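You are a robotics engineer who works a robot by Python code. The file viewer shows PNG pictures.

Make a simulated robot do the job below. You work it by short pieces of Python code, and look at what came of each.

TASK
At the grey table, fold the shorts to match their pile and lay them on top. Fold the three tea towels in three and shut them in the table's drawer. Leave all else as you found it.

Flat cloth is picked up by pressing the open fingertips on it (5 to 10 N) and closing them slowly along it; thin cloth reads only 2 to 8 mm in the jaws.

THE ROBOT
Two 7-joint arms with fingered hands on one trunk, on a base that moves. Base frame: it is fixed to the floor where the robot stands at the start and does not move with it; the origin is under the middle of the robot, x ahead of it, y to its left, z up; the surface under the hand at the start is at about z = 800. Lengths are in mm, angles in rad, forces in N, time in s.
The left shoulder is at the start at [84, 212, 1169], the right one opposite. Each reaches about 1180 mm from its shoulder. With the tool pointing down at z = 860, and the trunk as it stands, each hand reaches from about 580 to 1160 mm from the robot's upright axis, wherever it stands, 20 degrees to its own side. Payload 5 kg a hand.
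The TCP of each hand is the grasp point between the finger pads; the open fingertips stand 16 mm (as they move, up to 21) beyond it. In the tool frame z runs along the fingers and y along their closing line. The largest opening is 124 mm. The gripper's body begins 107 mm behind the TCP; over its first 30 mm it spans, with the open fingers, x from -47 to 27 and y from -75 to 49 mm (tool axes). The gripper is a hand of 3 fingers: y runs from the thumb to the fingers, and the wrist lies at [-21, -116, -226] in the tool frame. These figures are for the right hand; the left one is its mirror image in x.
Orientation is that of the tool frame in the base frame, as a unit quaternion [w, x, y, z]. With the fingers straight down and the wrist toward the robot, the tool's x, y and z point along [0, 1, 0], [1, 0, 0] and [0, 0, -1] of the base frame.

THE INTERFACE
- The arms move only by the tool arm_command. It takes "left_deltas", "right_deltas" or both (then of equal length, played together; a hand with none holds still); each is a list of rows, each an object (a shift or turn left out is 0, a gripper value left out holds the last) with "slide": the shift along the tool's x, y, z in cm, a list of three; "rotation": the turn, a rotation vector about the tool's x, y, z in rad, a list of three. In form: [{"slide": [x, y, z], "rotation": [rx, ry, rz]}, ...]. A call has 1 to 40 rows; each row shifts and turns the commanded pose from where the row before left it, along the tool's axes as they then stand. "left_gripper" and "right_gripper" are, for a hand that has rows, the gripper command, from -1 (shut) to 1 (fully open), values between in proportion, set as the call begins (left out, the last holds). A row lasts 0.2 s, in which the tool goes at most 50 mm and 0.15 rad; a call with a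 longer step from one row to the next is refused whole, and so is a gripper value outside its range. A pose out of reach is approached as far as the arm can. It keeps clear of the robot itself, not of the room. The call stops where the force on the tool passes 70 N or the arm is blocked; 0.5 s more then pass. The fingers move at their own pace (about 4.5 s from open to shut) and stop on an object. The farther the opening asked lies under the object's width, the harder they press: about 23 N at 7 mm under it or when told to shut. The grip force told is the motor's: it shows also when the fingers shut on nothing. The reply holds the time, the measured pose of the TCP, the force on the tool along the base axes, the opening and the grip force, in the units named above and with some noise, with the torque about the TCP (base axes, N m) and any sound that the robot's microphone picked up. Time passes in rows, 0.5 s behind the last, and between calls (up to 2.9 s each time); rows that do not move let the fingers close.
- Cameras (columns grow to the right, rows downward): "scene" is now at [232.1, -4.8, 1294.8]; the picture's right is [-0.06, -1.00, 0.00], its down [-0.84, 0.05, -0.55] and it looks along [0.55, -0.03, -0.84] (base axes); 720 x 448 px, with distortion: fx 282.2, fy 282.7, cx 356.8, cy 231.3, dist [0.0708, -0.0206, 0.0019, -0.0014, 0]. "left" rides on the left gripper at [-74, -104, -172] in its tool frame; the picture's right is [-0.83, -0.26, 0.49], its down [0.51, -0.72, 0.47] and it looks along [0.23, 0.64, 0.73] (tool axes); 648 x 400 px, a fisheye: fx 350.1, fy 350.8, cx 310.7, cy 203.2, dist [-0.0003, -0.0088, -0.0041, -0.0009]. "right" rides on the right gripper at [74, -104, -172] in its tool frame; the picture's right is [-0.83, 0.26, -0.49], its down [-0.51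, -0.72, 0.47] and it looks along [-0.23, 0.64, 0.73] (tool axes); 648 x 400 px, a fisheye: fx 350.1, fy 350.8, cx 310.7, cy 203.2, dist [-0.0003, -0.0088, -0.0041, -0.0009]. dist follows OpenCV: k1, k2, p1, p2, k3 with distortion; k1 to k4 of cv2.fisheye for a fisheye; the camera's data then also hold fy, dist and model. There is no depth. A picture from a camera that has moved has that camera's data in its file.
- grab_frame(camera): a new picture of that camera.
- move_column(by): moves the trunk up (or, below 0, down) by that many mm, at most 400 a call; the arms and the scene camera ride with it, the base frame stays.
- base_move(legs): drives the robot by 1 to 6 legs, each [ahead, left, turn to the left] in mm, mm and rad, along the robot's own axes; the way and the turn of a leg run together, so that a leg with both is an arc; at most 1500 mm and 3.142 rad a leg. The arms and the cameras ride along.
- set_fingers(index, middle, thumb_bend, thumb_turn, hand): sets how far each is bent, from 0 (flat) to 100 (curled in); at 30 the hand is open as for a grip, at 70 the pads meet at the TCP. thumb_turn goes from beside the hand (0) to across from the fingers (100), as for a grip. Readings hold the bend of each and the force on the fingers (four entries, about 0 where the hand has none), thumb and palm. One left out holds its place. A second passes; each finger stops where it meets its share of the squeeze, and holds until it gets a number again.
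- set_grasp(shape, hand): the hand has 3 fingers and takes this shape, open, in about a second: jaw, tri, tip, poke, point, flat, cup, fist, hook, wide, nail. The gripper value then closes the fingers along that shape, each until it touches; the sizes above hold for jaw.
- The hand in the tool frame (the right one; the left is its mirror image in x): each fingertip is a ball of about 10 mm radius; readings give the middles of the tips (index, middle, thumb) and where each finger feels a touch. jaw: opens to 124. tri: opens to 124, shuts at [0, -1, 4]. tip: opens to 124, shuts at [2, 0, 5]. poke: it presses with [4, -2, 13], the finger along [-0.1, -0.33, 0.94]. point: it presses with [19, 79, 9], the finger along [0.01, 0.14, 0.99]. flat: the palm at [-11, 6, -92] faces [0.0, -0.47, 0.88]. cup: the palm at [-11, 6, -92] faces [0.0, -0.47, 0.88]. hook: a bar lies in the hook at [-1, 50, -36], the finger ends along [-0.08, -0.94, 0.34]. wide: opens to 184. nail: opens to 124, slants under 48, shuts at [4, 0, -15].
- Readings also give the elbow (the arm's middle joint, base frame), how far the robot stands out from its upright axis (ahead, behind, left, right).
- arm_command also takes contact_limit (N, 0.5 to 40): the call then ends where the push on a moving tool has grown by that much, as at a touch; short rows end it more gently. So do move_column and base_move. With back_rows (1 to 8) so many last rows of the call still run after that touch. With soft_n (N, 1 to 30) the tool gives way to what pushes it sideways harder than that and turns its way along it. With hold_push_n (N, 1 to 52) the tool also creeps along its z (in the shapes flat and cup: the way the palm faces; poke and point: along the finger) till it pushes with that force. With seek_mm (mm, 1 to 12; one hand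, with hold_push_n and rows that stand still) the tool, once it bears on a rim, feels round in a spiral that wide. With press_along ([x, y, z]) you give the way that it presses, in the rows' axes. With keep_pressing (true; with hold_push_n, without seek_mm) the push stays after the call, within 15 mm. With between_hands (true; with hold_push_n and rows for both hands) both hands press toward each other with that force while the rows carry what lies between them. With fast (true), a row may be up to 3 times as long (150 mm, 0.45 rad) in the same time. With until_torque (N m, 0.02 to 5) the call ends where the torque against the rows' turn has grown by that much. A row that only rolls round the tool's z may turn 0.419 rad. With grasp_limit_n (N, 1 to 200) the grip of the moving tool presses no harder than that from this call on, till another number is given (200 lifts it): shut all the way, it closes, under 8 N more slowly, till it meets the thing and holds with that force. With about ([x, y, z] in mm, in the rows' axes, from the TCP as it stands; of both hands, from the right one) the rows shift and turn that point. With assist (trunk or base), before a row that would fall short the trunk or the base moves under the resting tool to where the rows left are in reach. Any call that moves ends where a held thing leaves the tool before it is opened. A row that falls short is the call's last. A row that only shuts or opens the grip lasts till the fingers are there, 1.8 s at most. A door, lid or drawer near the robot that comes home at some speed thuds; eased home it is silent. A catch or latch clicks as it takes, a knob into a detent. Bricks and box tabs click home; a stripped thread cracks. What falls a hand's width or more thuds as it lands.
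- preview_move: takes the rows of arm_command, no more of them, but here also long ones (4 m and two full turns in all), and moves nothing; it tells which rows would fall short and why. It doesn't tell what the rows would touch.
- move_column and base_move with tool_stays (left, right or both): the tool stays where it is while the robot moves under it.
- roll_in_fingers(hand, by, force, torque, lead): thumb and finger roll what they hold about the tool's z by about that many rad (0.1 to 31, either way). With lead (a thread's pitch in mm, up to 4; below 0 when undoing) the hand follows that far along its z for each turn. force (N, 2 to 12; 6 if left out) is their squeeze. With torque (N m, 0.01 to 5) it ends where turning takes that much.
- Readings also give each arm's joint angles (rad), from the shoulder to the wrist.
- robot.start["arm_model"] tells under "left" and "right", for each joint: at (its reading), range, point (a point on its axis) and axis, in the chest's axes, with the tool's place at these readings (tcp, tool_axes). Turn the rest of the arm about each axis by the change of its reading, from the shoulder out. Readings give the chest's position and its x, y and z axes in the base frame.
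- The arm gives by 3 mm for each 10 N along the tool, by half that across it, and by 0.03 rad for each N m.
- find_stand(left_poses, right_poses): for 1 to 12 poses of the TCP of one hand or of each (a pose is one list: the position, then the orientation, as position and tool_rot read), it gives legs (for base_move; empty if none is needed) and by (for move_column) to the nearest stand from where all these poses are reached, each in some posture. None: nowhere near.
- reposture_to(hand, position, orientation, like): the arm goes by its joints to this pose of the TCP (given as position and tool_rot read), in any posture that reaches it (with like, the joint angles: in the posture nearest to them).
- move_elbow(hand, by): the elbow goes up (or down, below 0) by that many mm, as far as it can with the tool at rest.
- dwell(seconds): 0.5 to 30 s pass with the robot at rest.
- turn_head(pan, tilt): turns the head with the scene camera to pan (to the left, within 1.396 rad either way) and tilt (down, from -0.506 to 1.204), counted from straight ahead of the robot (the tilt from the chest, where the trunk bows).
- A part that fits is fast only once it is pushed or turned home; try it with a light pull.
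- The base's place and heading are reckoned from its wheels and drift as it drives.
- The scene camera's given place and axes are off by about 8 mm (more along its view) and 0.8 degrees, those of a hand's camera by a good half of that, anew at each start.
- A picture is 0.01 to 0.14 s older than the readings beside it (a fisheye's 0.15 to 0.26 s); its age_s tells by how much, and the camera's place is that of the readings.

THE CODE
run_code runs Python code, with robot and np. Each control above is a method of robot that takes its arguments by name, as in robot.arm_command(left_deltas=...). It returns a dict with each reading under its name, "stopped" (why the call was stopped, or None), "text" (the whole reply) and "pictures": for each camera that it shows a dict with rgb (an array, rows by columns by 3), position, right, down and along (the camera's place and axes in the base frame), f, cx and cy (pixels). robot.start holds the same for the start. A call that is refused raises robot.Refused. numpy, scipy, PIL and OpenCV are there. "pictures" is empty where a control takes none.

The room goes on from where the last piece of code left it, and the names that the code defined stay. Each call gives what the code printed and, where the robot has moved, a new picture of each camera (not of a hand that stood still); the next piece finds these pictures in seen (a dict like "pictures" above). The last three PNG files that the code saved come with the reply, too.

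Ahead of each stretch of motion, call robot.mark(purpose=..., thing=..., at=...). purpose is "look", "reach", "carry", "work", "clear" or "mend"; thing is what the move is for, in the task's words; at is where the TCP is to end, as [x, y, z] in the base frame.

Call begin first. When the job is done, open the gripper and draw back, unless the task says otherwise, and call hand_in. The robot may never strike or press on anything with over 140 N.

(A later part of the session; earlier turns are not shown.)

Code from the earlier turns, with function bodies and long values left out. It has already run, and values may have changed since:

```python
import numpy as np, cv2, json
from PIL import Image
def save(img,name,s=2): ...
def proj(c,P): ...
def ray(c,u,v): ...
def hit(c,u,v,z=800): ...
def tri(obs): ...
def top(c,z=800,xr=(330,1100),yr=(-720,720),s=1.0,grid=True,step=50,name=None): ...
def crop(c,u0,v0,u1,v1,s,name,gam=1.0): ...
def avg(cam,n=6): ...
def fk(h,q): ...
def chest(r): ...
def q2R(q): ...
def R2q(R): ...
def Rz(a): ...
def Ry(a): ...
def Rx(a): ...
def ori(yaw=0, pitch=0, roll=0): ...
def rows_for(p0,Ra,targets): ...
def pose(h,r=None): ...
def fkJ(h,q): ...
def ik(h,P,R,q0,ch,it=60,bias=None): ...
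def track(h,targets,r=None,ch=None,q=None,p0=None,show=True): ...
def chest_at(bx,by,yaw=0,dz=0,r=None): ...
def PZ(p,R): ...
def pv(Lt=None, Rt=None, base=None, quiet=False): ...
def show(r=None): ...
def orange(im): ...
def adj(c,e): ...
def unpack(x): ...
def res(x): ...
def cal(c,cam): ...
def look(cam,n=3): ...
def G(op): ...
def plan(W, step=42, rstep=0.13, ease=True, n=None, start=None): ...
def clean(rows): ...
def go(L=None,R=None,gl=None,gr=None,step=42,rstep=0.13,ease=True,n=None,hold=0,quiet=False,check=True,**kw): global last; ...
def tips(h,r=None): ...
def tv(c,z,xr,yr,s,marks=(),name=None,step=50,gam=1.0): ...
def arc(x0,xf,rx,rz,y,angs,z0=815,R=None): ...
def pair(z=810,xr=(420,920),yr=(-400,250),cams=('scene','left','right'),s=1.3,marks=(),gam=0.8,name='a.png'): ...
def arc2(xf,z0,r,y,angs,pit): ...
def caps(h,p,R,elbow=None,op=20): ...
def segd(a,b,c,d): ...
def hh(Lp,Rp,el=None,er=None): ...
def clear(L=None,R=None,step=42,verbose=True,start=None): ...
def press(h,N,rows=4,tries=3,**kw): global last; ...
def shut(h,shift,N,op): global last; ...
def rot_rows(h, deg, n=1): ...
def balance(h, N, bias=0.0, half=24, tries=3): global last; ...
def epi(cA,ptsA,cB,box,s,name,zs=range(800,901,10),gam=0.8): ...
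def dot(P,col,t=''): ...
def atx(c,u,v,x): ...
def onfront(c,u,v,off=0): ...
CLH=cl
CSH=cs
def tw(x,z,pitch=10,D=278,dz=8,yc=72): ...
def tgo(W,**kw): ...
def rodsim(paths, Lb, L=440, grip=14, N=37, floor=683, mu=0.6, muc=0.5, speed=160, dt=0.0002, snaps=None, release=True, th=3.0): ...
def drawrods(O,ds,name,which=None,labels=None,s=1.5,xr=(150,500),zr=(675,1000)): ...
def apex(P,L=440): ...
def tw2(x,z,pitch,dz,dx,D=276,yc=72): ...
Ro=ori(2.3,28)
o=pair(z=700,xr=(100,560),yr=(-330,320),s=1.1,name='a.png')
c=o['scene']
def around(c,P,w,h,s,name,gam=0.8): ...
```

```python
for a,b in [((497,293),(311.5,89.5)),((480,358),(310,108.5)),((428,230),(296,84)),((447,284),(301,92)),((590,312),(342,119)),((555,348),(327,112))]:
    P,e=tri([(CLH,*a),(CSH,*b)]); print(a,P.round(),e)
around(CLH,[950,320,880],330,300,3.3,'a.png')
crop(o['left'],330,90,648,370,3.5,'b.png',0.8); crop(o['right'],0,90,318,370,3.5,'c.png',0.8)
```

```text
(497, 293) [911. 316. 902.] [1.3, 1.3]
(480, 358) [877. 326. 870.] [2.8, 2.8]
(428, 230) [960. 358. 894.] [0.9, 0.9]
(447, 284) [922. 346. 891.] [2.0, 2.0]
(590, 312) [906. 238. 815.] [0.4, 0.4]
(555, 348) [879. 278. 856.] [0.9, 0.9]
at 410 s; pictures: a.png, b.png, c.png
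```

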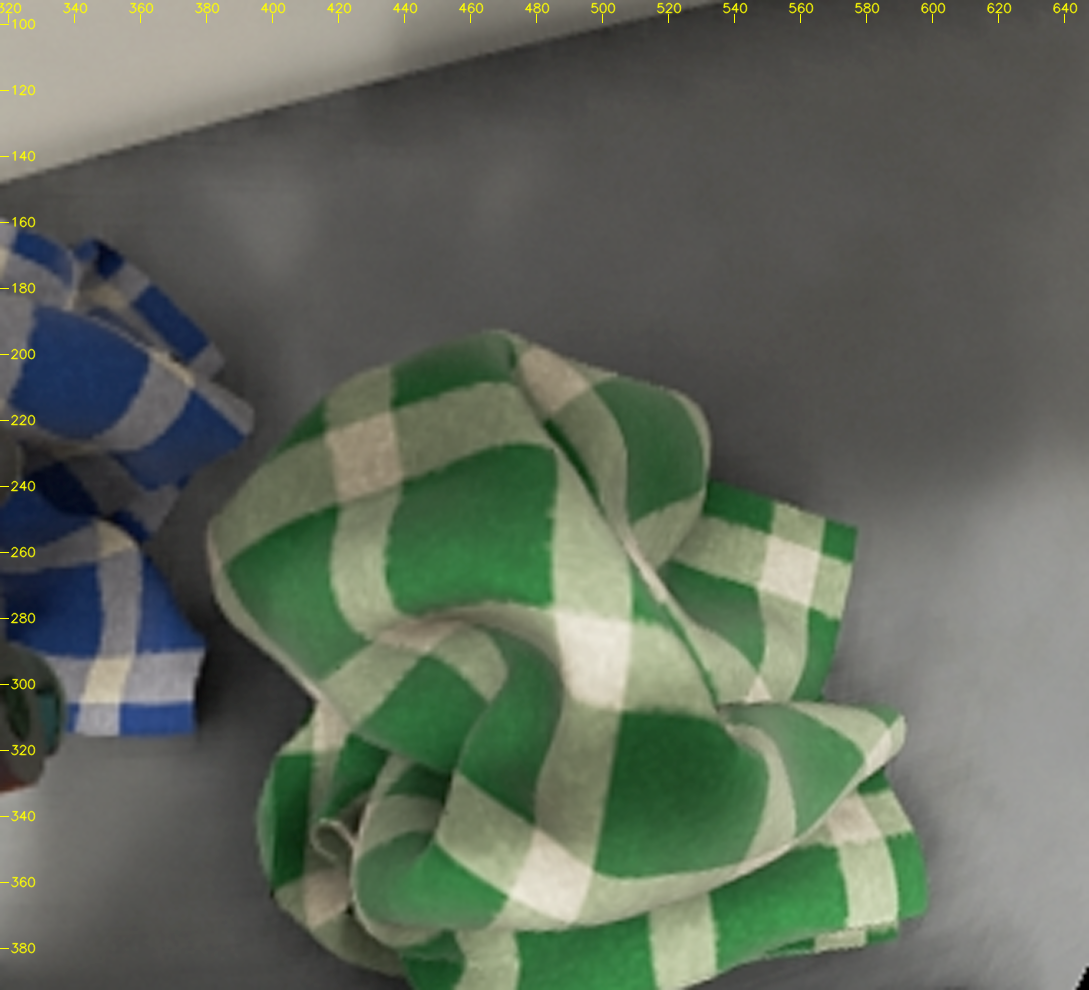

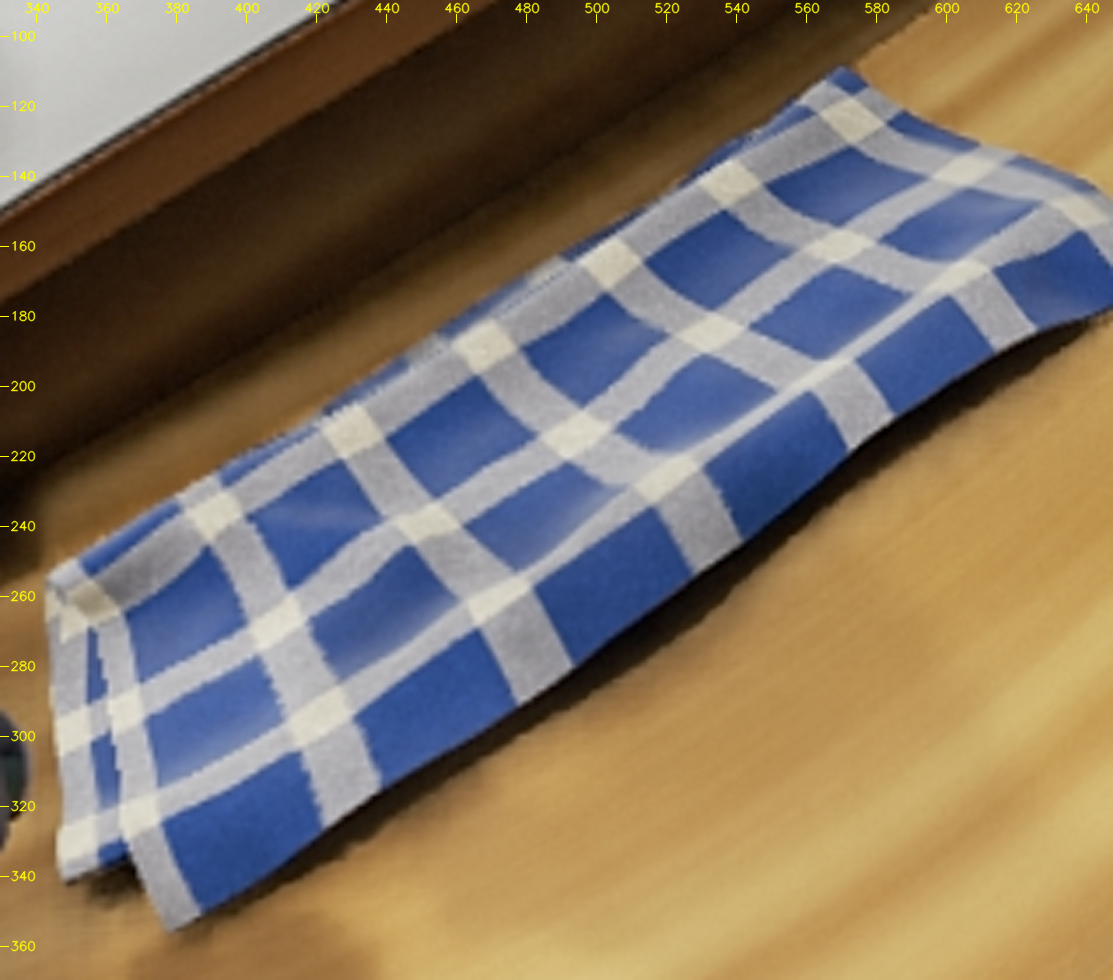

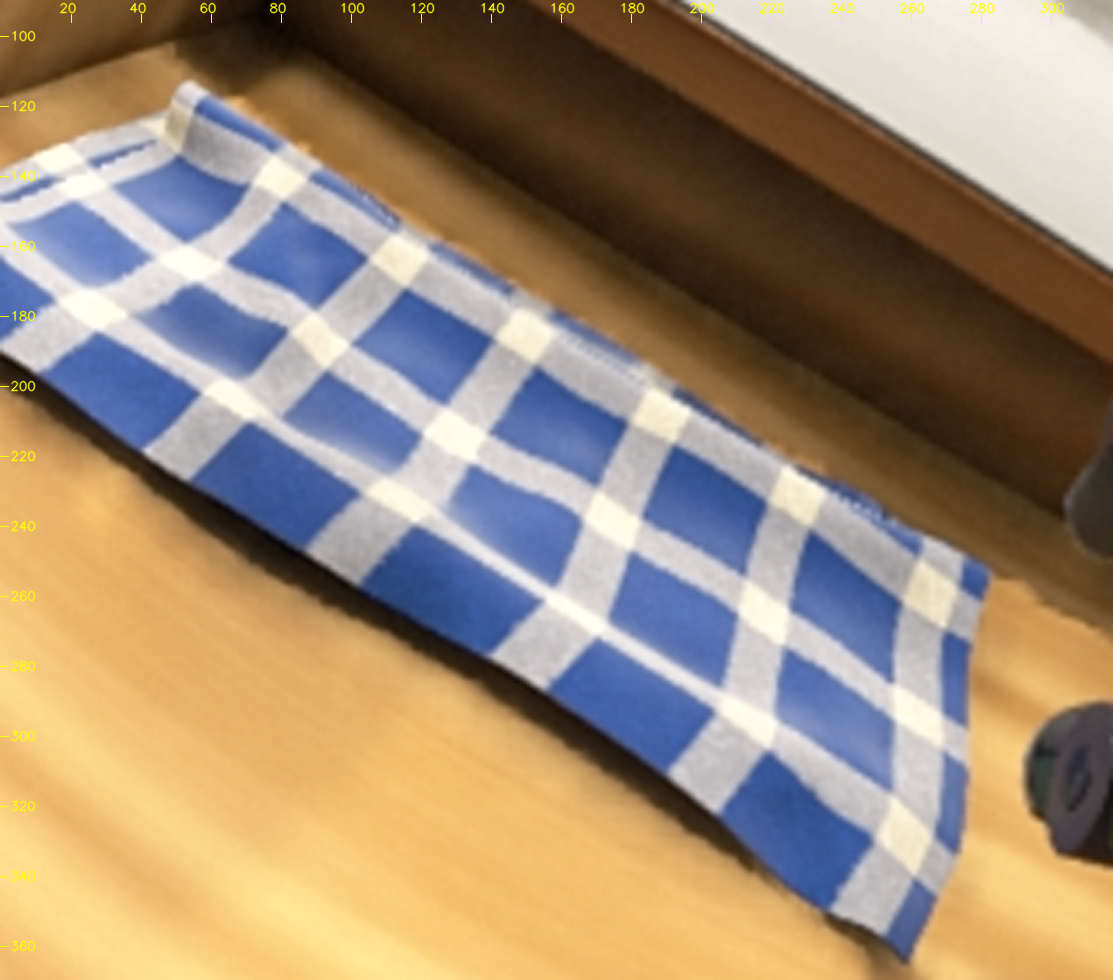

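```python
Lc,Rc=o['left'],o['right']
pairs={'far':[((356,263),(51,124)),((391,236),(80,139)),((431,213),(114,163)),((468,189),(150,186)),((504,165),(188,208)),((539,142),(227,231)),((573,124),(265,258))],
'mid':[((365,292),(23,142)),((408,267),(54,164)),((452,239),(91,187)),((493,215),(129,214)),((532,185),(174,238)),((569,160),(218,264)),((606,138),(262,294))],
'near':[((421,295),(27,178)),((472,263),(66,204)),((521,226),(114,233)),((564,196),(165,265)),((606,169),(213,295)),((640,150),(258,330))],
'edge':[((431,320),(3,193)),((486,286),(47,223)),((535,249),(95,252)),((579,213),(148,283)),((620,186),(198,316))]}
for k,v in pairs.items():
    print(k,[tuple(tri([(Lc,*a),(Rc,*b)])[0].round().astype(int).tolist()) for a,b in v])
```

```text
far [(386, 224, 700), (386, 177, 707), (395, 128, 702), (401, 80, 700), (403, 31, 701), (400, -18, 704), (397, -69, 702)]
mid [(336, 220, 695), (341, 172, 694), (346, 123, 695), (352, 76, 690), (356, 24, 693), (356, -26, 694), (348, -78, 695)]
near [(293, 168, 699), (296, 118, 702), (300, 67, 704), (307, 15, 700), (299, -33, 705), (295, -81, 699)]
edge [(260, 166, 701), (269, 117, 697), (274, 68, 699), (279, 19, 699), (275, -29, 700)]
at 410 s; pictures: none, as the robot has not moved
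```

```python
Lw=[(np.array([290,240,930.]),ori(2,30)),(np.array([480,320,1010.]),ori(0,32))]
Rw=[(np.array([262,-70,900.]),ori(4,32)),(np.array([300,-60,980.]),ori(8,40))]
clear(Lw,Rw)
print(pv(Lw,Rw))
print(pv([(np.array([915,316,880.]),ori(0,30))],base=(-200,140,0)))
```

```text
hand-hand min (73, 'cam/cam') at row 1 of 11 end (255, 'cam/prox')
None every row is in reach
every row is in reach
(-200, 140, 0) every row is in reach
every row is in reach
at 410 s; pictures: scene
```

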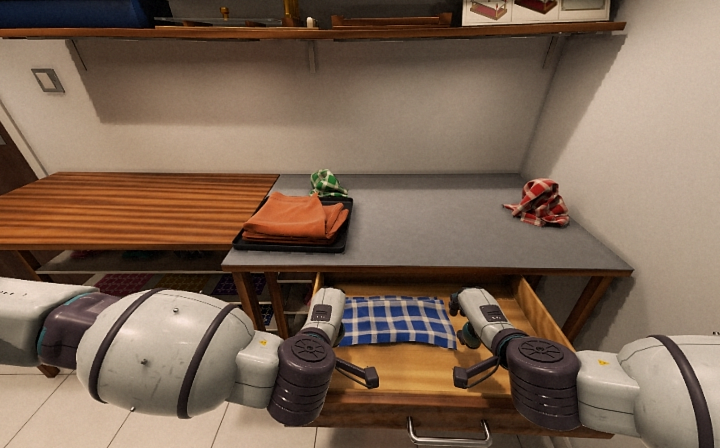

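```python
Lw=[(np.array([290,240,930.]),ori(2,30)),(np.array([500,320,1010.]),ori(0,32))]
Rw=[(np.array([275,-68,900.]),ori(4,32)),(np.array([345,-50,975.]),ori(8,38))]
robot.mark(purpose='reach',thing='green tea towel',at=[850,325,975])
go(L=Lw,R=Rw,gl=G(56),gr=G(36))
last=robot.base_move(legs=[[225,10,0]]); show()
if not last['stopped']:
    go(L=[(np.array([850,325,975.]),ori(0,30))])
    cl=look('left'); cs=look('scene')
    around(cl,[930,320,870],300,240,3.8,'a.png'); around(cs,[930,320,870],140,110,8,'b.png')
```

```text
rows 11
t 412.5 stopped None base [-430.8, 128.5, -0.003] chest [-364.1, 130.7, 1179.0] out [990.0, 280.0, 630.0, 700.0]
  left [499.3, 320.8, 1010.9] F [0.2, -0.1, -0.6] open 55.0 gf 0.0 ff [0.0, 0.0, 0.0, 0.1, 0.1, 0.0] elbow [-3.1, 675.9, 1201.2] q [2.246, 0.84, -1.785, 1.798, 0.4, -0.941, 1.482]
  right [344.5, -50.3, 976.5] F [-0.3, 0.2, 0.0] open 36.5 gf 0.0 ff [0.0, 0.0, 0.0, 0.0, 0.0, 0.0] elbow [-90.0, -486.0, 1153.9] q [2.096, 1.079, -1.745, 2.222, 0.075, -1.004, 1.581]
  >> ["left joints allow a turn about the tool's z of: [0.873, -2.094]", "right joints allow a turn about the tool's z of: [1.745, -1.047]"]
t 414.8 stopped None base [-203.9, 142.1, 0.003] chest [-137.1, 140.8, 1178.8] out [990.0, 280.0, 630.0, 700.0]
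  left [726.3, 331.3, 1010.7] F [0.0, 0.1, -0.3] open 55.0 gf 0.1 ff [0.0, 0.0, 0.0, 0.1, 0.1, 0.0] elbow [223.9, 686.0, 1200.9] q [2.244, 0.84, -1.785, 1.799, 0.396, -0.941, 1.484]
  right [571.7, -39.5, 975.7] F [-0.3, 0.5, 0.2] open 36.5 gf 0.1 ff [0.0, 0.0, 0.0, 0.1, 0.0, 0.0] elbow [137.9, -475.1, 1153.1] q [2.094, 1.079, -1.745, 2.22, 0.072, -1.004, 1.581]
rows 5
t 416.3 stopped None base [-203.8, 142.1, 0.003] chest [-136.2, 141.1, 1178.6] out [1110.0, 280.0, 560.0, 700.0]
  left [850.8, 325.5, 974.2] F [0.1, 0.0, -0.5] open 55.0 gf 0.0 ff [0.0, 0.0, 0.0, 0.0, 0.0, 0.1] elbow [287.0, 607.0, 1184.8] q [2.19, 0.63, -1.796, 1.365, 0.501, -0.726, 1.375]
  right [572.2, -39.7, 975.4] F [-0.2, 0.3, 0.2] open 36.5 gf 0.1 ff [0.0, 0.1, 0.0, 0.0, 0.1, 0.1] elbow [137.9, -475.1, 1153.1] q [2.094, 1.079, -1.745, 2.22, 0.073, -1.004, 1.581]
  >> ["left joints allow a turn about the tool's z of: [0.524, -2.269]"]
at 416 s; pictures: scene, right, left, a.png, b.png
```

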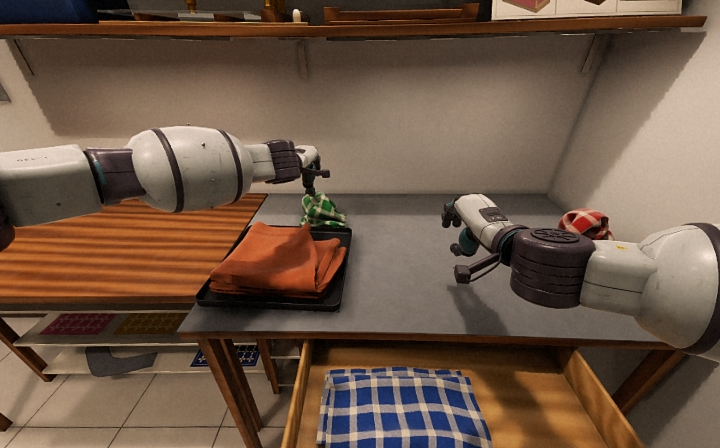

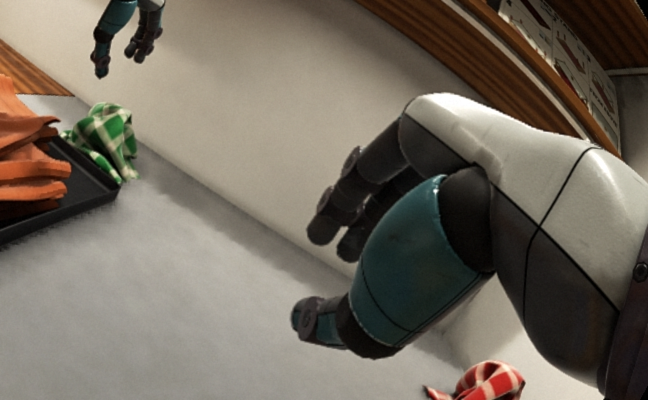

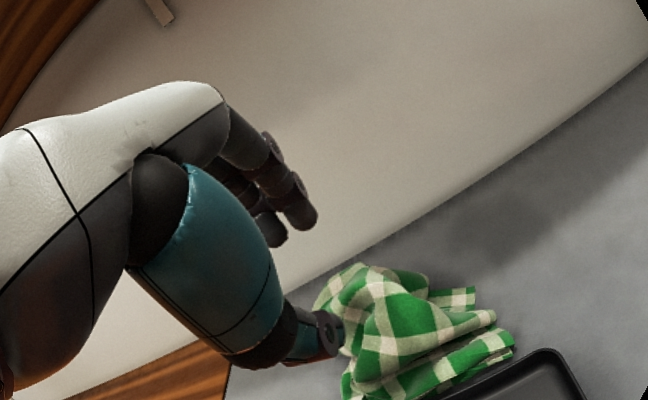

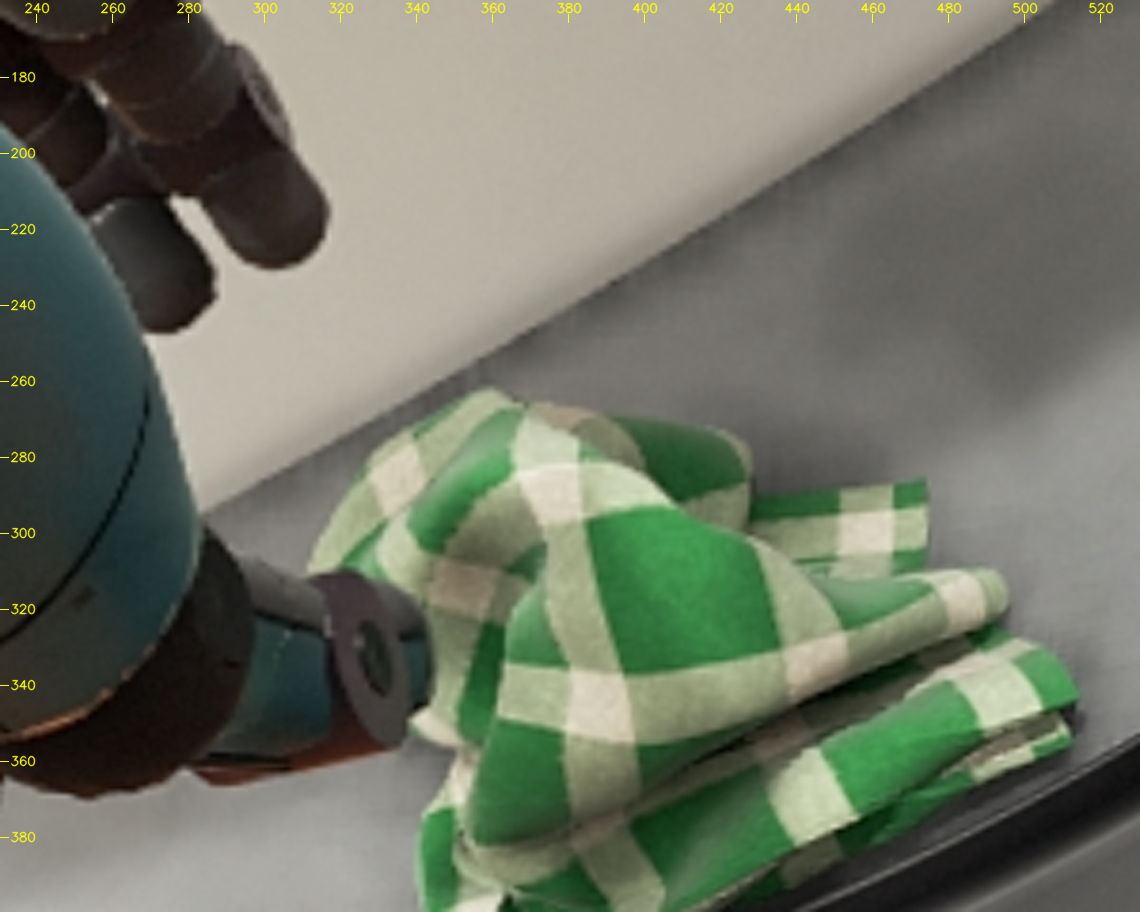

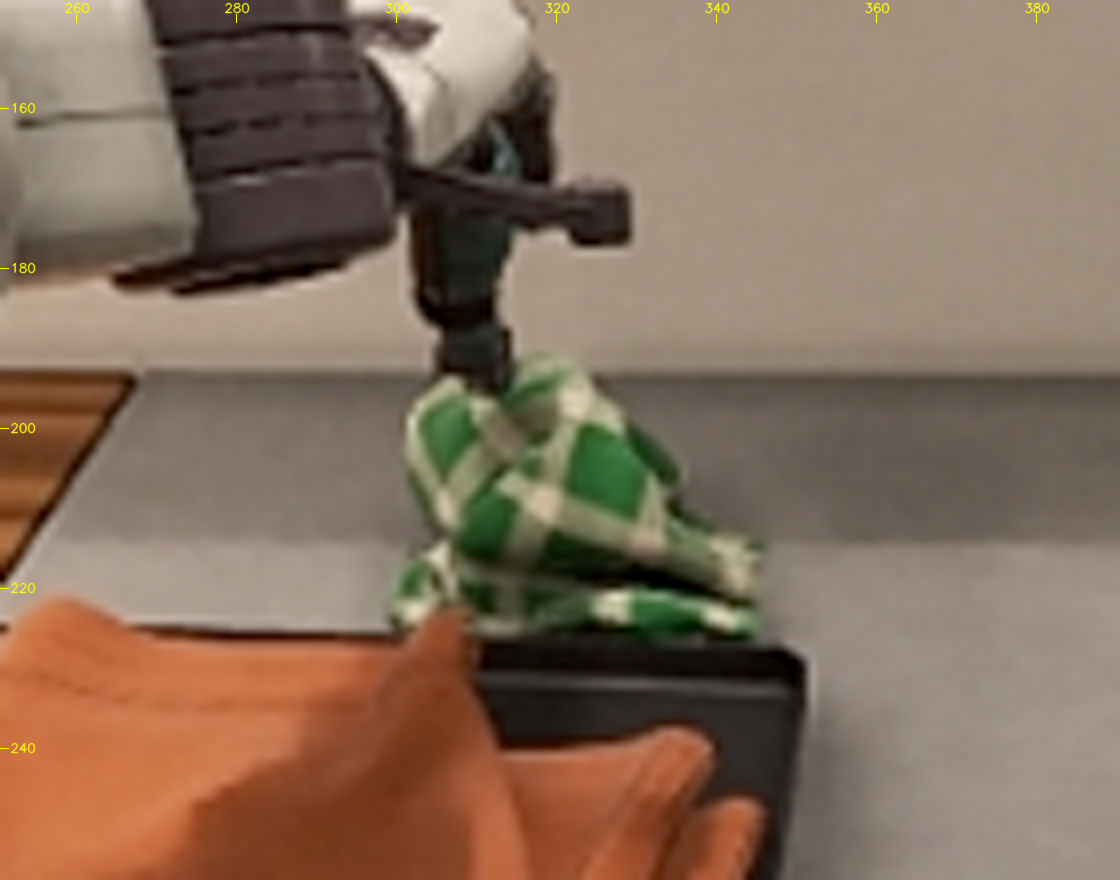

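```python
cr=look('right')
crop(cr,50,85,160,195,9,'a.png',0.8)
F={'top':((375,288),(322.5,196.5),(497,293)),'front':((388,345),(318,208.5),(480,358)),'back':((335,284),None,(428,230)),'pocket':((352,316),None,(447,284)),'side':((446,334),(332,213),(556,350)),'flat':((459,298),None,(558,266)),'corner':((474,286),None,(577,252)),'rear':((376,269),None,(484,207))}
for k,(a,b,c_) in F.items():
    s=k+' L+CLH '+str(tri([(cl,*a),(CLH,*c_)]))
    if b: s+='  L+S '+str(tri([(cl,*a),(cs,*b)]))
    print(s)
print(hit(cl,474,286,802),hit(CLH,577,252,802))
```

```text
top L+CLH (array([911.7, 315.3, 899.4]), [1.7, 1.7])  L+S (array([894.2, 307.7, 912.6]), [1.5, 1.5])
front L+CLH (array([877.8, 326.8, 865.8]), [2.8, 2.8])  L+S (array([860.1, 317.8, 885.1]), [0.1, 0.1])
back L+CLH (array([962.6, 358.7, 888.7]), [1.6, 1.6])
pocket L+CLH (array([928.4, 351.3, 870.3]), [0.0, 0.0])
side L+CLH (array([877.6, 277.3, 848.3]), [1.8, 1.8])  L+S (array([859. , 274.5, 869.3]), [2.4, 2.4])
flat L+CLH (array([952.1, 258.4, 803.1]), [2.1, 2.1])
corner L+CLH (array([963.6, 237.3, 796.5]), [1.6, 1.6])
rear L+CLH (array([985. , 319.7, 866.6]), [0.7, 0.7])
[958.9 236.2 802. ] [961.2 240.3 802. ]
at 416 s; pictures: a.png
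```

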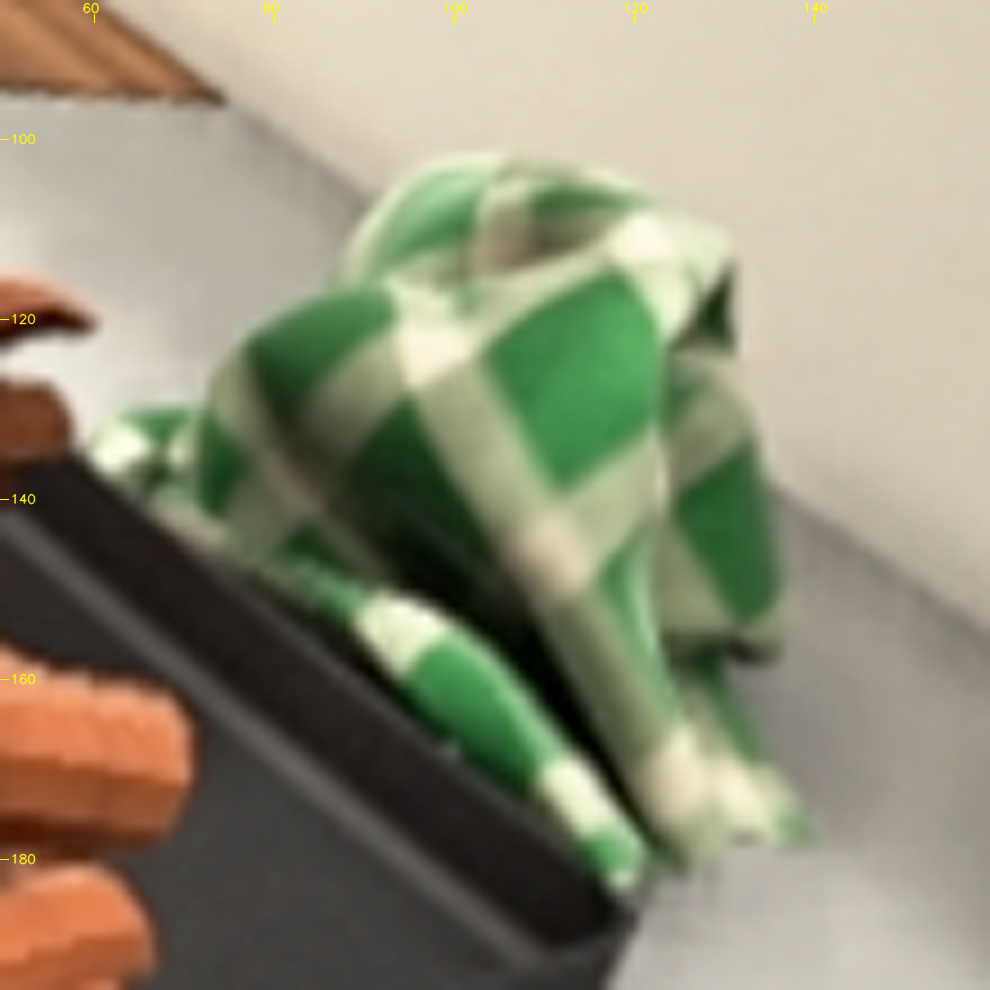

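```python
robot.mark(purpose='reach',thing='green tea towel',at=[897,279,848])
Rg=ori(4,15)
go(L=[(np.array([888,282,925.]),ori(3,19)),(np.array([897,279,848.]),Rg)],gl=G(62),step=34)
cl=look('left'); cr=look('right')
around(cl,[900,280,850],300,240,3.8,'a.png'); around(cr,[900,280,860],130,130,8,'b.png')
```

```text
rows 7
t 418.2 stopped None base [-203.8, 142.2, 0.003] chest [-136.4, 140.9, 1179.4] out [1170.0, 280.0, 430.0, 700.0]
  left [896.7, 279.3, 848.6] F [0.2, -0.1, -0.2] open 60.5 gf 0.1 ff [0.0, 0.0, 0.1, 0.0, 0.1, 0.0] elbow [341.2, 482.9, 1140.0] q [2.087, 0.346, -1.845, 0.911, 0.911, -0.686, 1.094]
  right [572.1, -39.8, 975.6] F [-0.3, 0.4, 0.1] open 36.5 gf 0.1 ff [0.1, 0.1, 0.0, 0.0, 0.0, 0.0] elbow [138.1, -475.0, 1153.9] q [2.093, 1.079, -1.745, 2.22, 0.07, -1.004, 1.583]
  >> ["left joints allow a turn about the tool's z of: [0.349, -1.047]"]
at 418 s; pictures: scene, left, a.png, b.png
```

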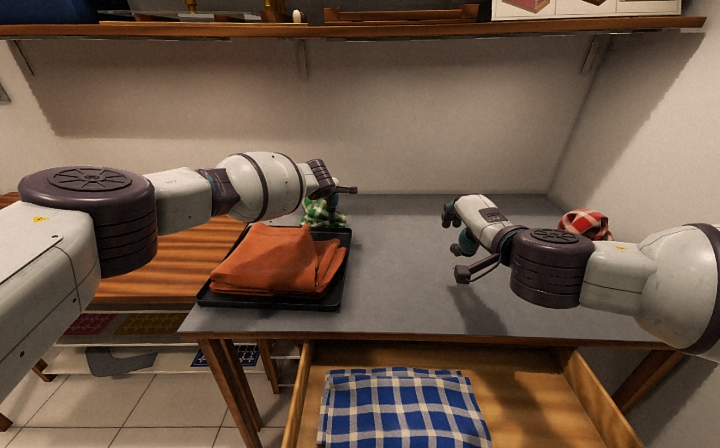

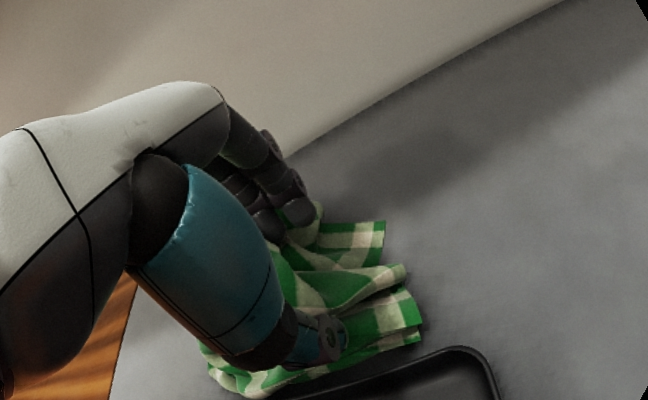

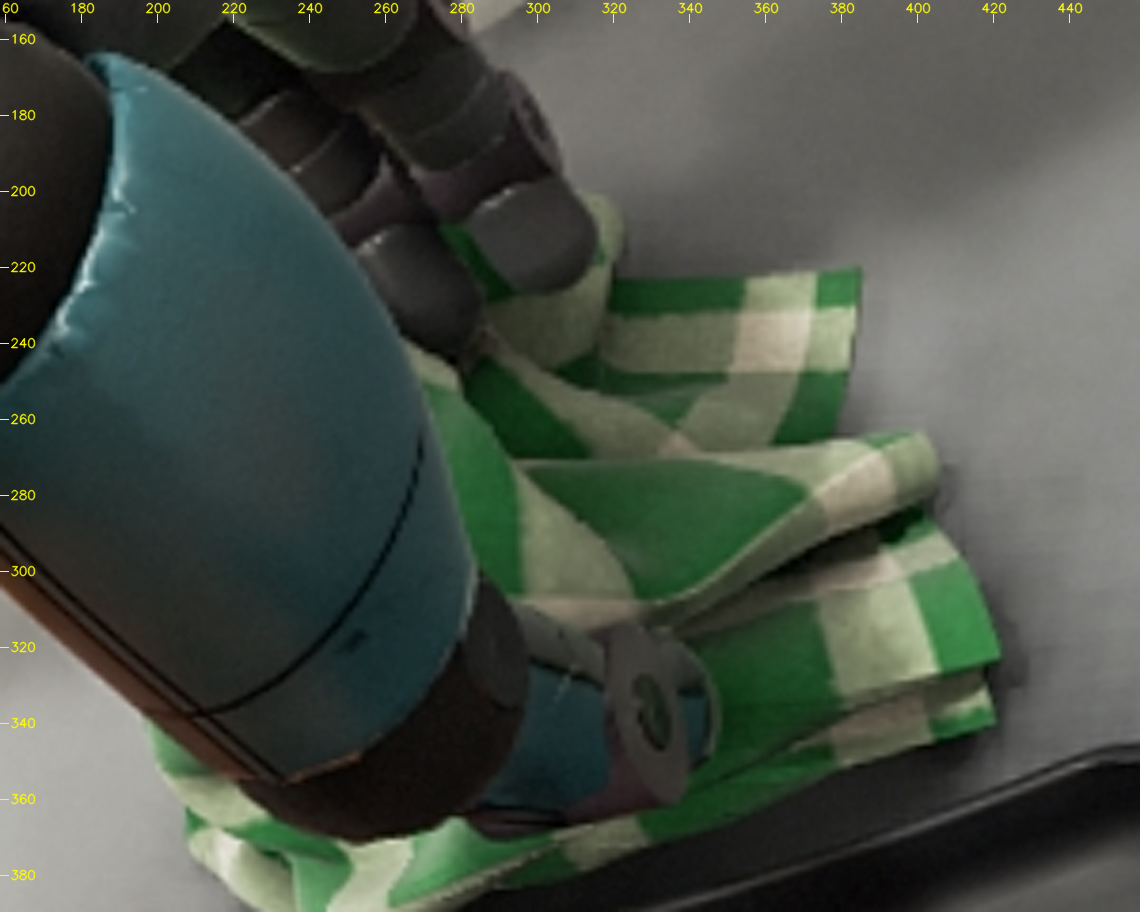

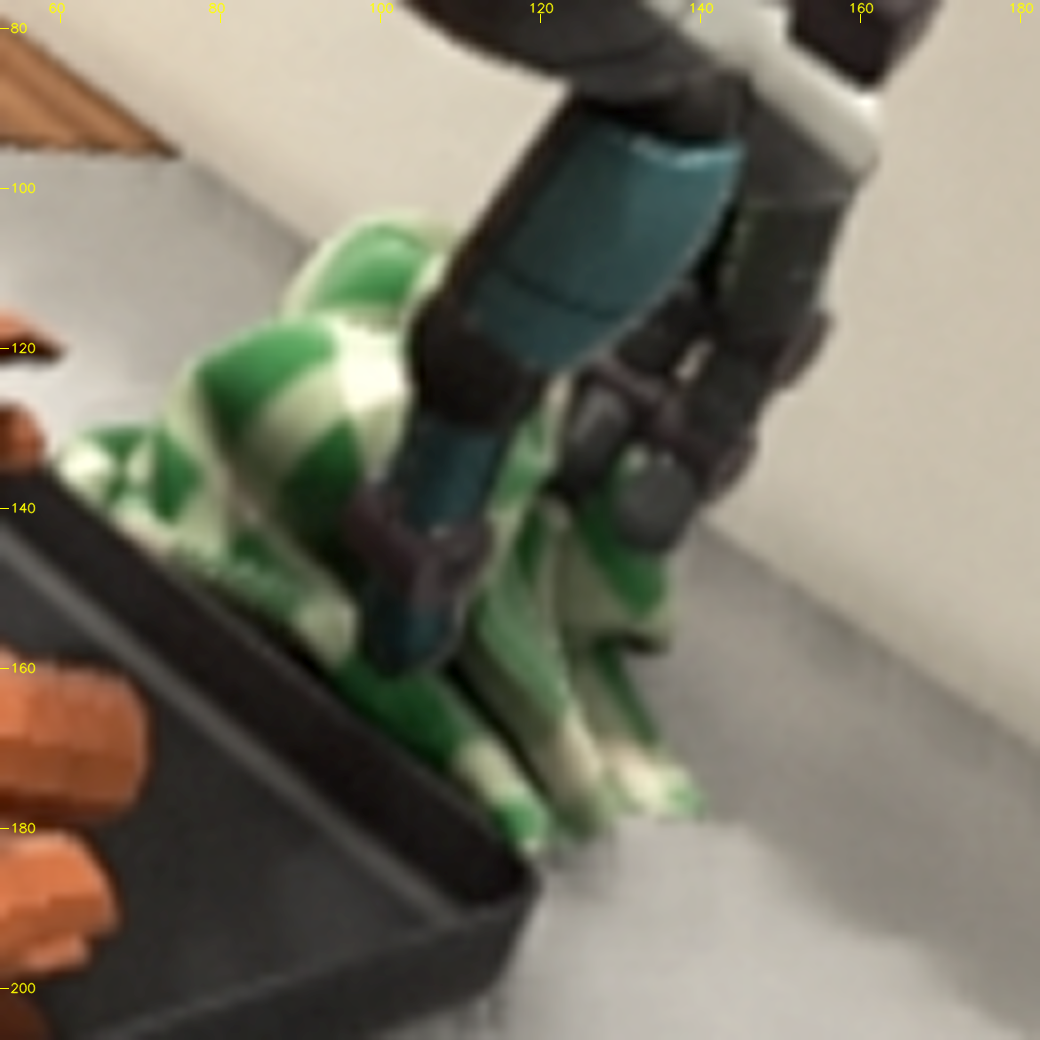

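```python
go(L=[(np.array([897,283,840.]),Rg)],gl=-1,n=9,hold=4)
cl=look('left'); cr=look('right')
around(cl,[900,280,850],300,240,3.8,'a.png'); around(cr,[900,280,860],130,130,8,'b.png')
```

```text
rows 13
t 421.4 stopped None base [-203.8, 142.1, 0.003] chest [-136.3, 140.9, 1179.4] out [1150.0, 280.0, 430.0, 700.0]
  left [896.9, 282.7, 840.4] F [0.2, 0.4, 0.2] open 0.0 gf 23.2 ff [0.0, 0.0, 0.0, 0.1, 0.0, 0.0] elbow [341.1, 484.0, 1135.1] q [2.075, 0.347, -1.841, 0.906, 0.899, -0.677, 1.098]
  right [572.2, -39.9, 975.4] F [-0.3, 0.4, 0.1] open 36.5 gf 0.1 ff [0.1, 0.1, 0.0, 0.1, 0.0, 0.1] elbow [138.1, -475.0, 1153.9] q [2.093, 1.079, -1.745, 2.22, 0.07, -1.004, 1.583]
  >> ["left joints allow a turn about the tool's z of: [0.349, -1.047]"]
at 424 s; pictures: scene, left, a.png, b.png
```

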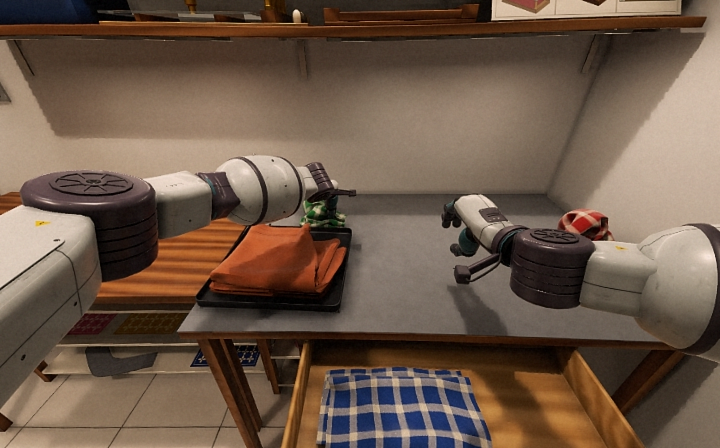

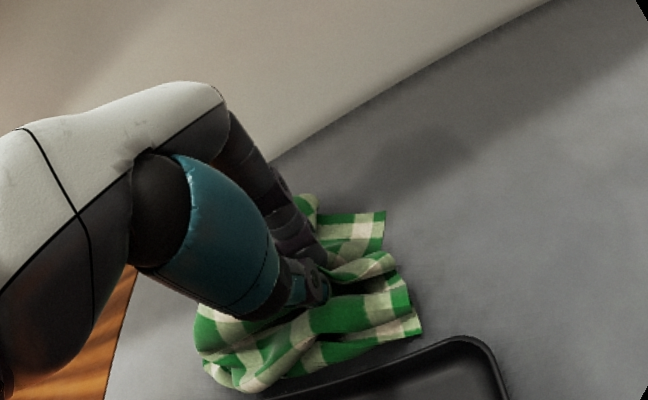

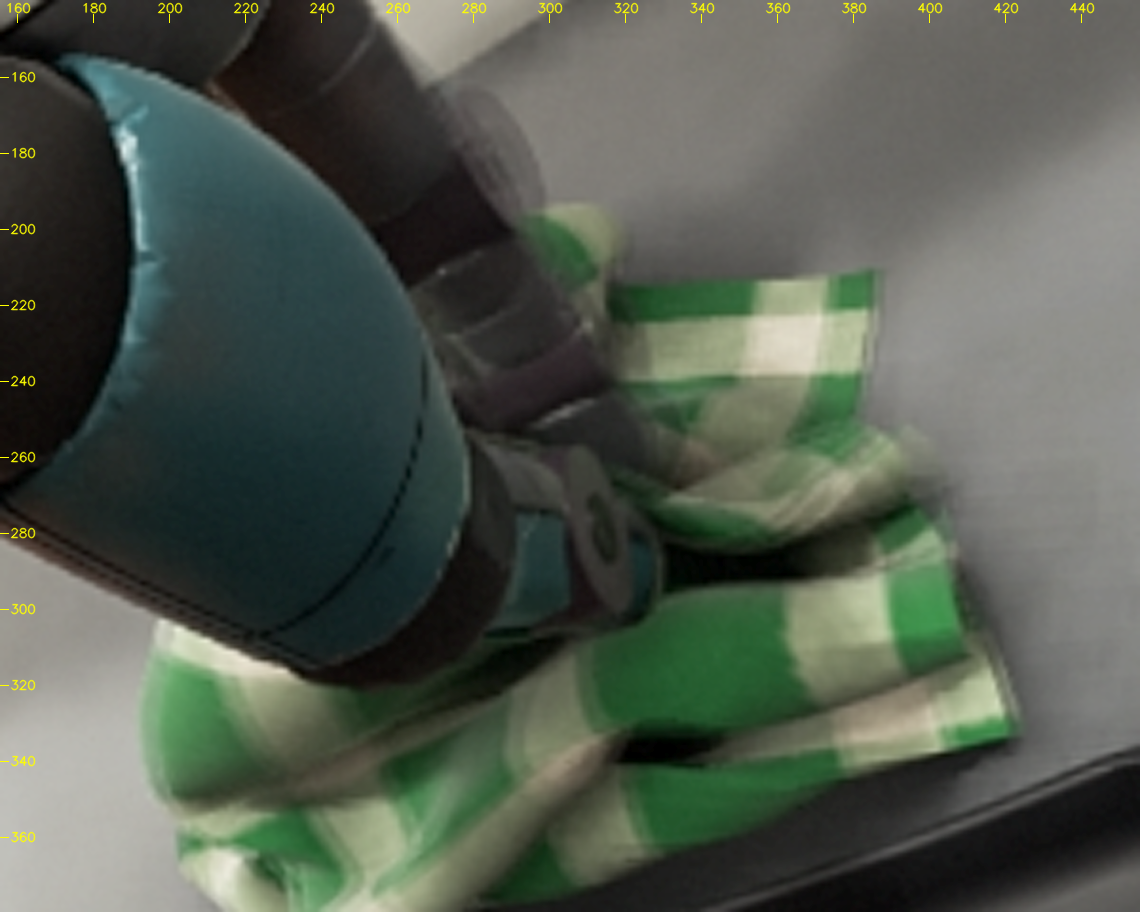

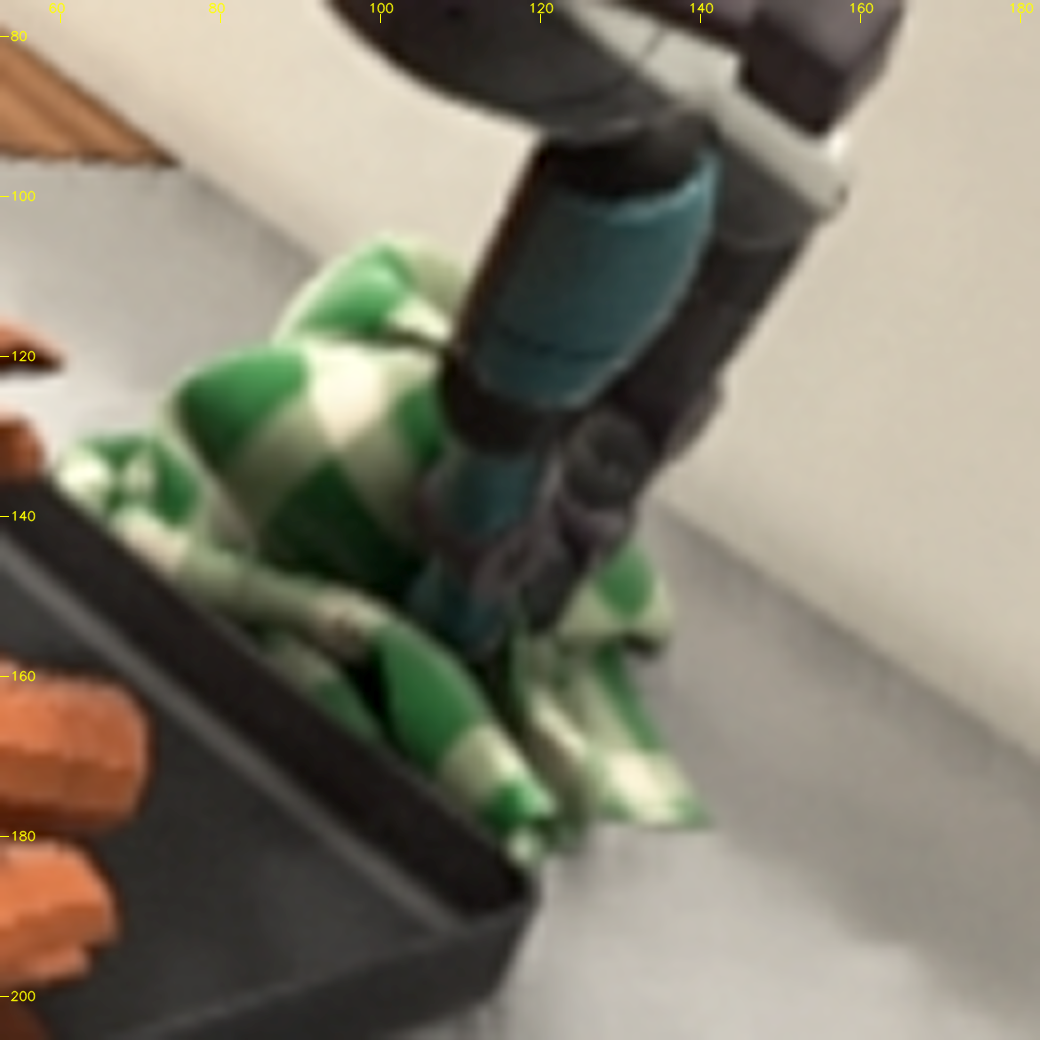

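```python
Lw=[(np.array([918,272,950.]),ori(0,26)),(np.array([935,185,1075.]),ori(-8,46)),(np.array([880,70,1185.]),ori(-16,60))]
clear(Lw)
robot.mark(purpose='carry',thing='green tea towel',at=[880,70,1185])
go(L=Lw,step=36)
cs=look('scene'); cr=look('right')
around(cs,[880,70,1000],220,200,5,'a.png')
```

```text
hand-hand min (138, 'cam/prox') at row 12 of 12 end (138, 'cam/prox')
rows 14
t 428.7 stopped None base [-203.8, 142.1, 0.003] chest [-136.2, 141.1, 1178.0] out [1110.0, 280.0, 420.0, 700.0]
  left [881.6, 70.6, 1183.9] F [1.0, -2.0, 8.9] open 0.0 gf 22.7 ff [0.1, 0.0, 0.0, 0.0, 0.0, 0.1] elbow [342.0, 483.0, 1176.2] q [2.143, 0.349, -1.527, 1.253, -0.127, -0.632, 1.646]
  right [572.3, -39.9, 975.4] F [-0.1, 0.3, 0.1] open 36.5 gf 0.0 ff [0.0, 0.0, 0.0, 0.0, 0.0, 0.0] elbow [138.0, -474.9, 1152.9] q [2.096, 1.079, -1.744, 2.222, 0.073, -1.004, 1.581]
  >> ["left joints allow a turn about the tool's z of: [2.269, -2.793]"]
at 432 s; pictures: scene, left, a.png
```

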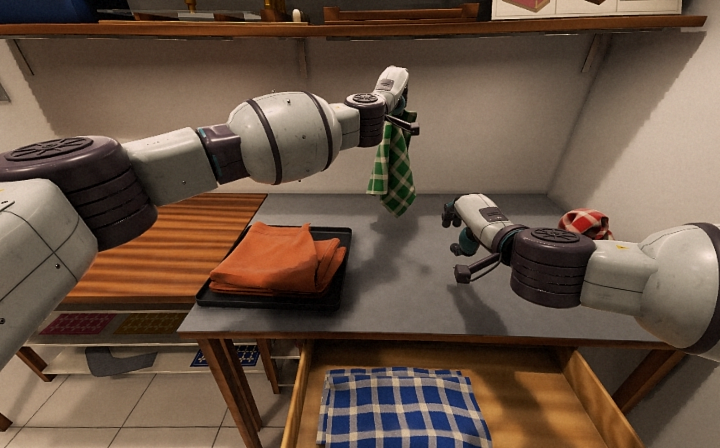

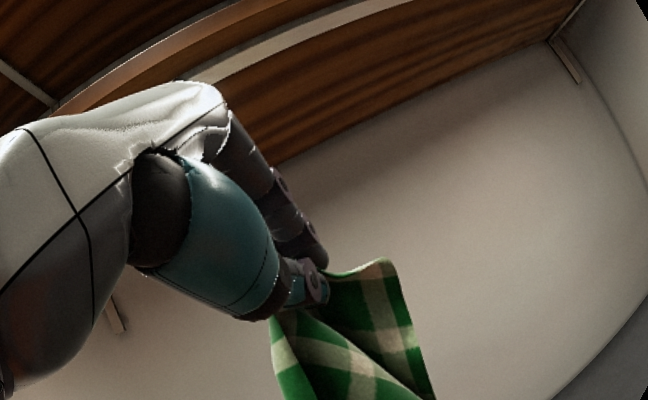

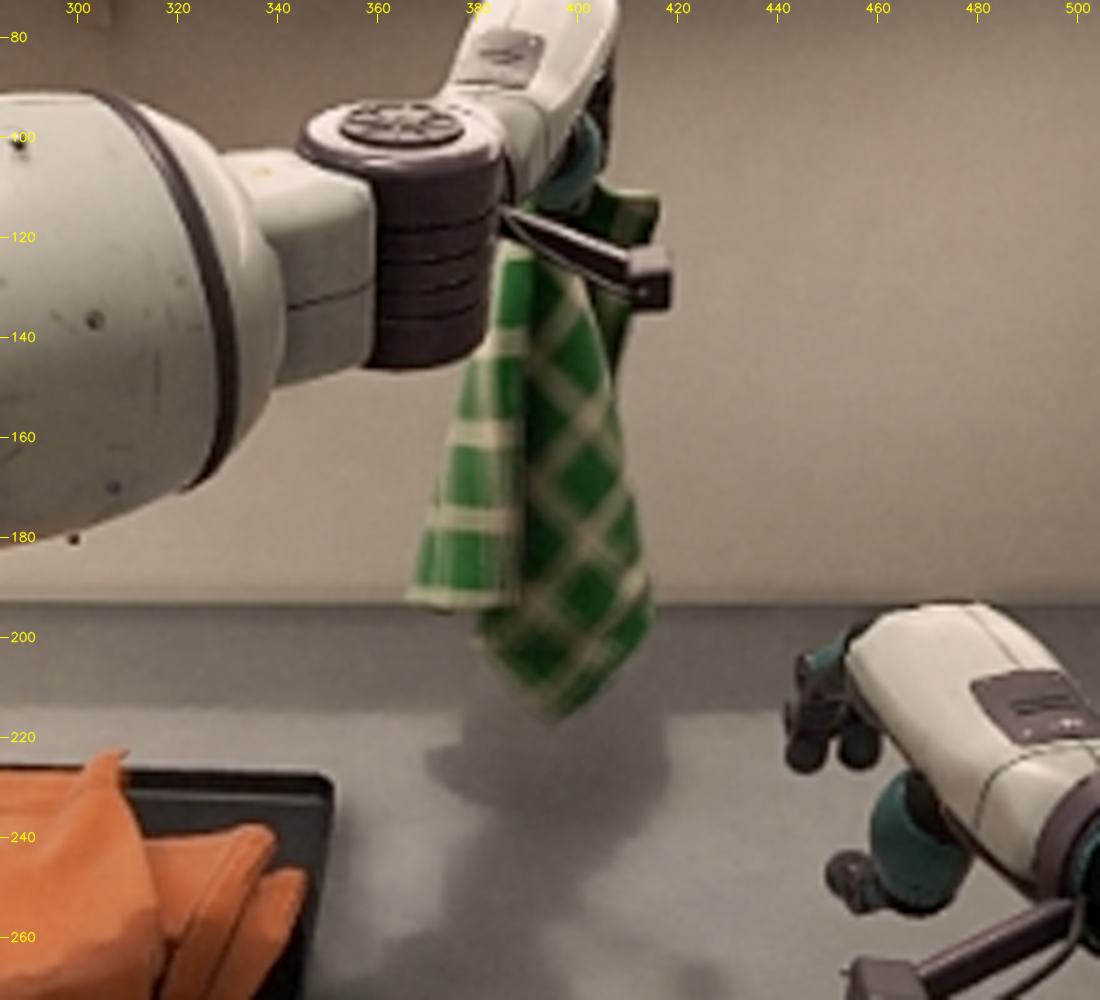

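```python
print(last['text'])
r=robot.dwell(seconds=0.5); print(r['left_contact_force'], r['left_position'])
cl=look('left'); crop(cl,0,0,648,400,2,'a.png',0.7)
cs=look('scene'); crop(cs,300,10,480,130,6,'b.png',0.8)
crop(cr,0,0,648,400,2,'c.png',0.8)
```

```text
time: 428.7
left_position: [881.6, 70.6, 1183.9]
left_tool_rot: [0.397, 0.691, 0.525, 0.299]
left_contact_force: [1.0, -2.0, 8.9]
left_torque: [0.12, 0.0, 0.13]
left_opening: 0.0
left_gripper_force: 22.7
left_shape: jaw
left_bend: [70.0, 71.0, 70.0, 100.0]
left_finger forces: [0.1, 0.0, 0.0, 0.0, 0.0, 0.1]
left_fingertips: [[-5.7, 4.9, 5.5], [14.9, 4.0, 6.0], [2.2, -11.0, 4.8]]
left_joint angles: [2.143, 0.349, -1.527, 1.253, -0.127, -0.632, 1.646]
left_elbow: [342.0, 483.0, 1176.2]
right_position: [572.3, -39.9, 975.4]
right_tool_rot: [0.218, 0.621, 0.712, 0.244]
right_contact_force: [-0.1, 0.3, 0.1]
right_torque: [-0.02, 0.01, -0.08]
right_opening: 36.5
right_gripper_force: 0.0
right_shape: jaw
right_bend: [58.0, 59.0, 58.0, 100.0]
right_finger forces: [0.0, 0.0, 0.0, 0.0, 0.0, 0.0]
right_fingertips: [[8.7, 26.8, 5.3], [-15.2, 28.5, 5.6], [-0.5, -28.5, 3.4]]
right_joint angles: [2.096, 1.079, -1.744, 2.222, 0.073, -1.004, 1.581]
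right_elbow: [138.0, -474.9, 1152.9]
left joints allow a turn about the tool's z of: [2.269, -2.793]
trunk travel left (down, up): [-362.0, 202.0]
robot x, y, heading: [-203.8, 142.1, 0.003]
stands out: [1110.0, 280.0, 420.0, 700.0]
chest position: [-136.2, 141.1, 1178.0]
chest axes: [[0.8481, 0.001, -0.5298], [-0.0012, 1.0, 0.0], [0.5298, 0.0006, 0.8481]]
head pan, tilt: [0.052, 0.579]
[0.7, 0.3, -1.3] [881.6, 70.1, 1184.3]
at 434 s; pictures: scene, a.png, b.png, c.png
```

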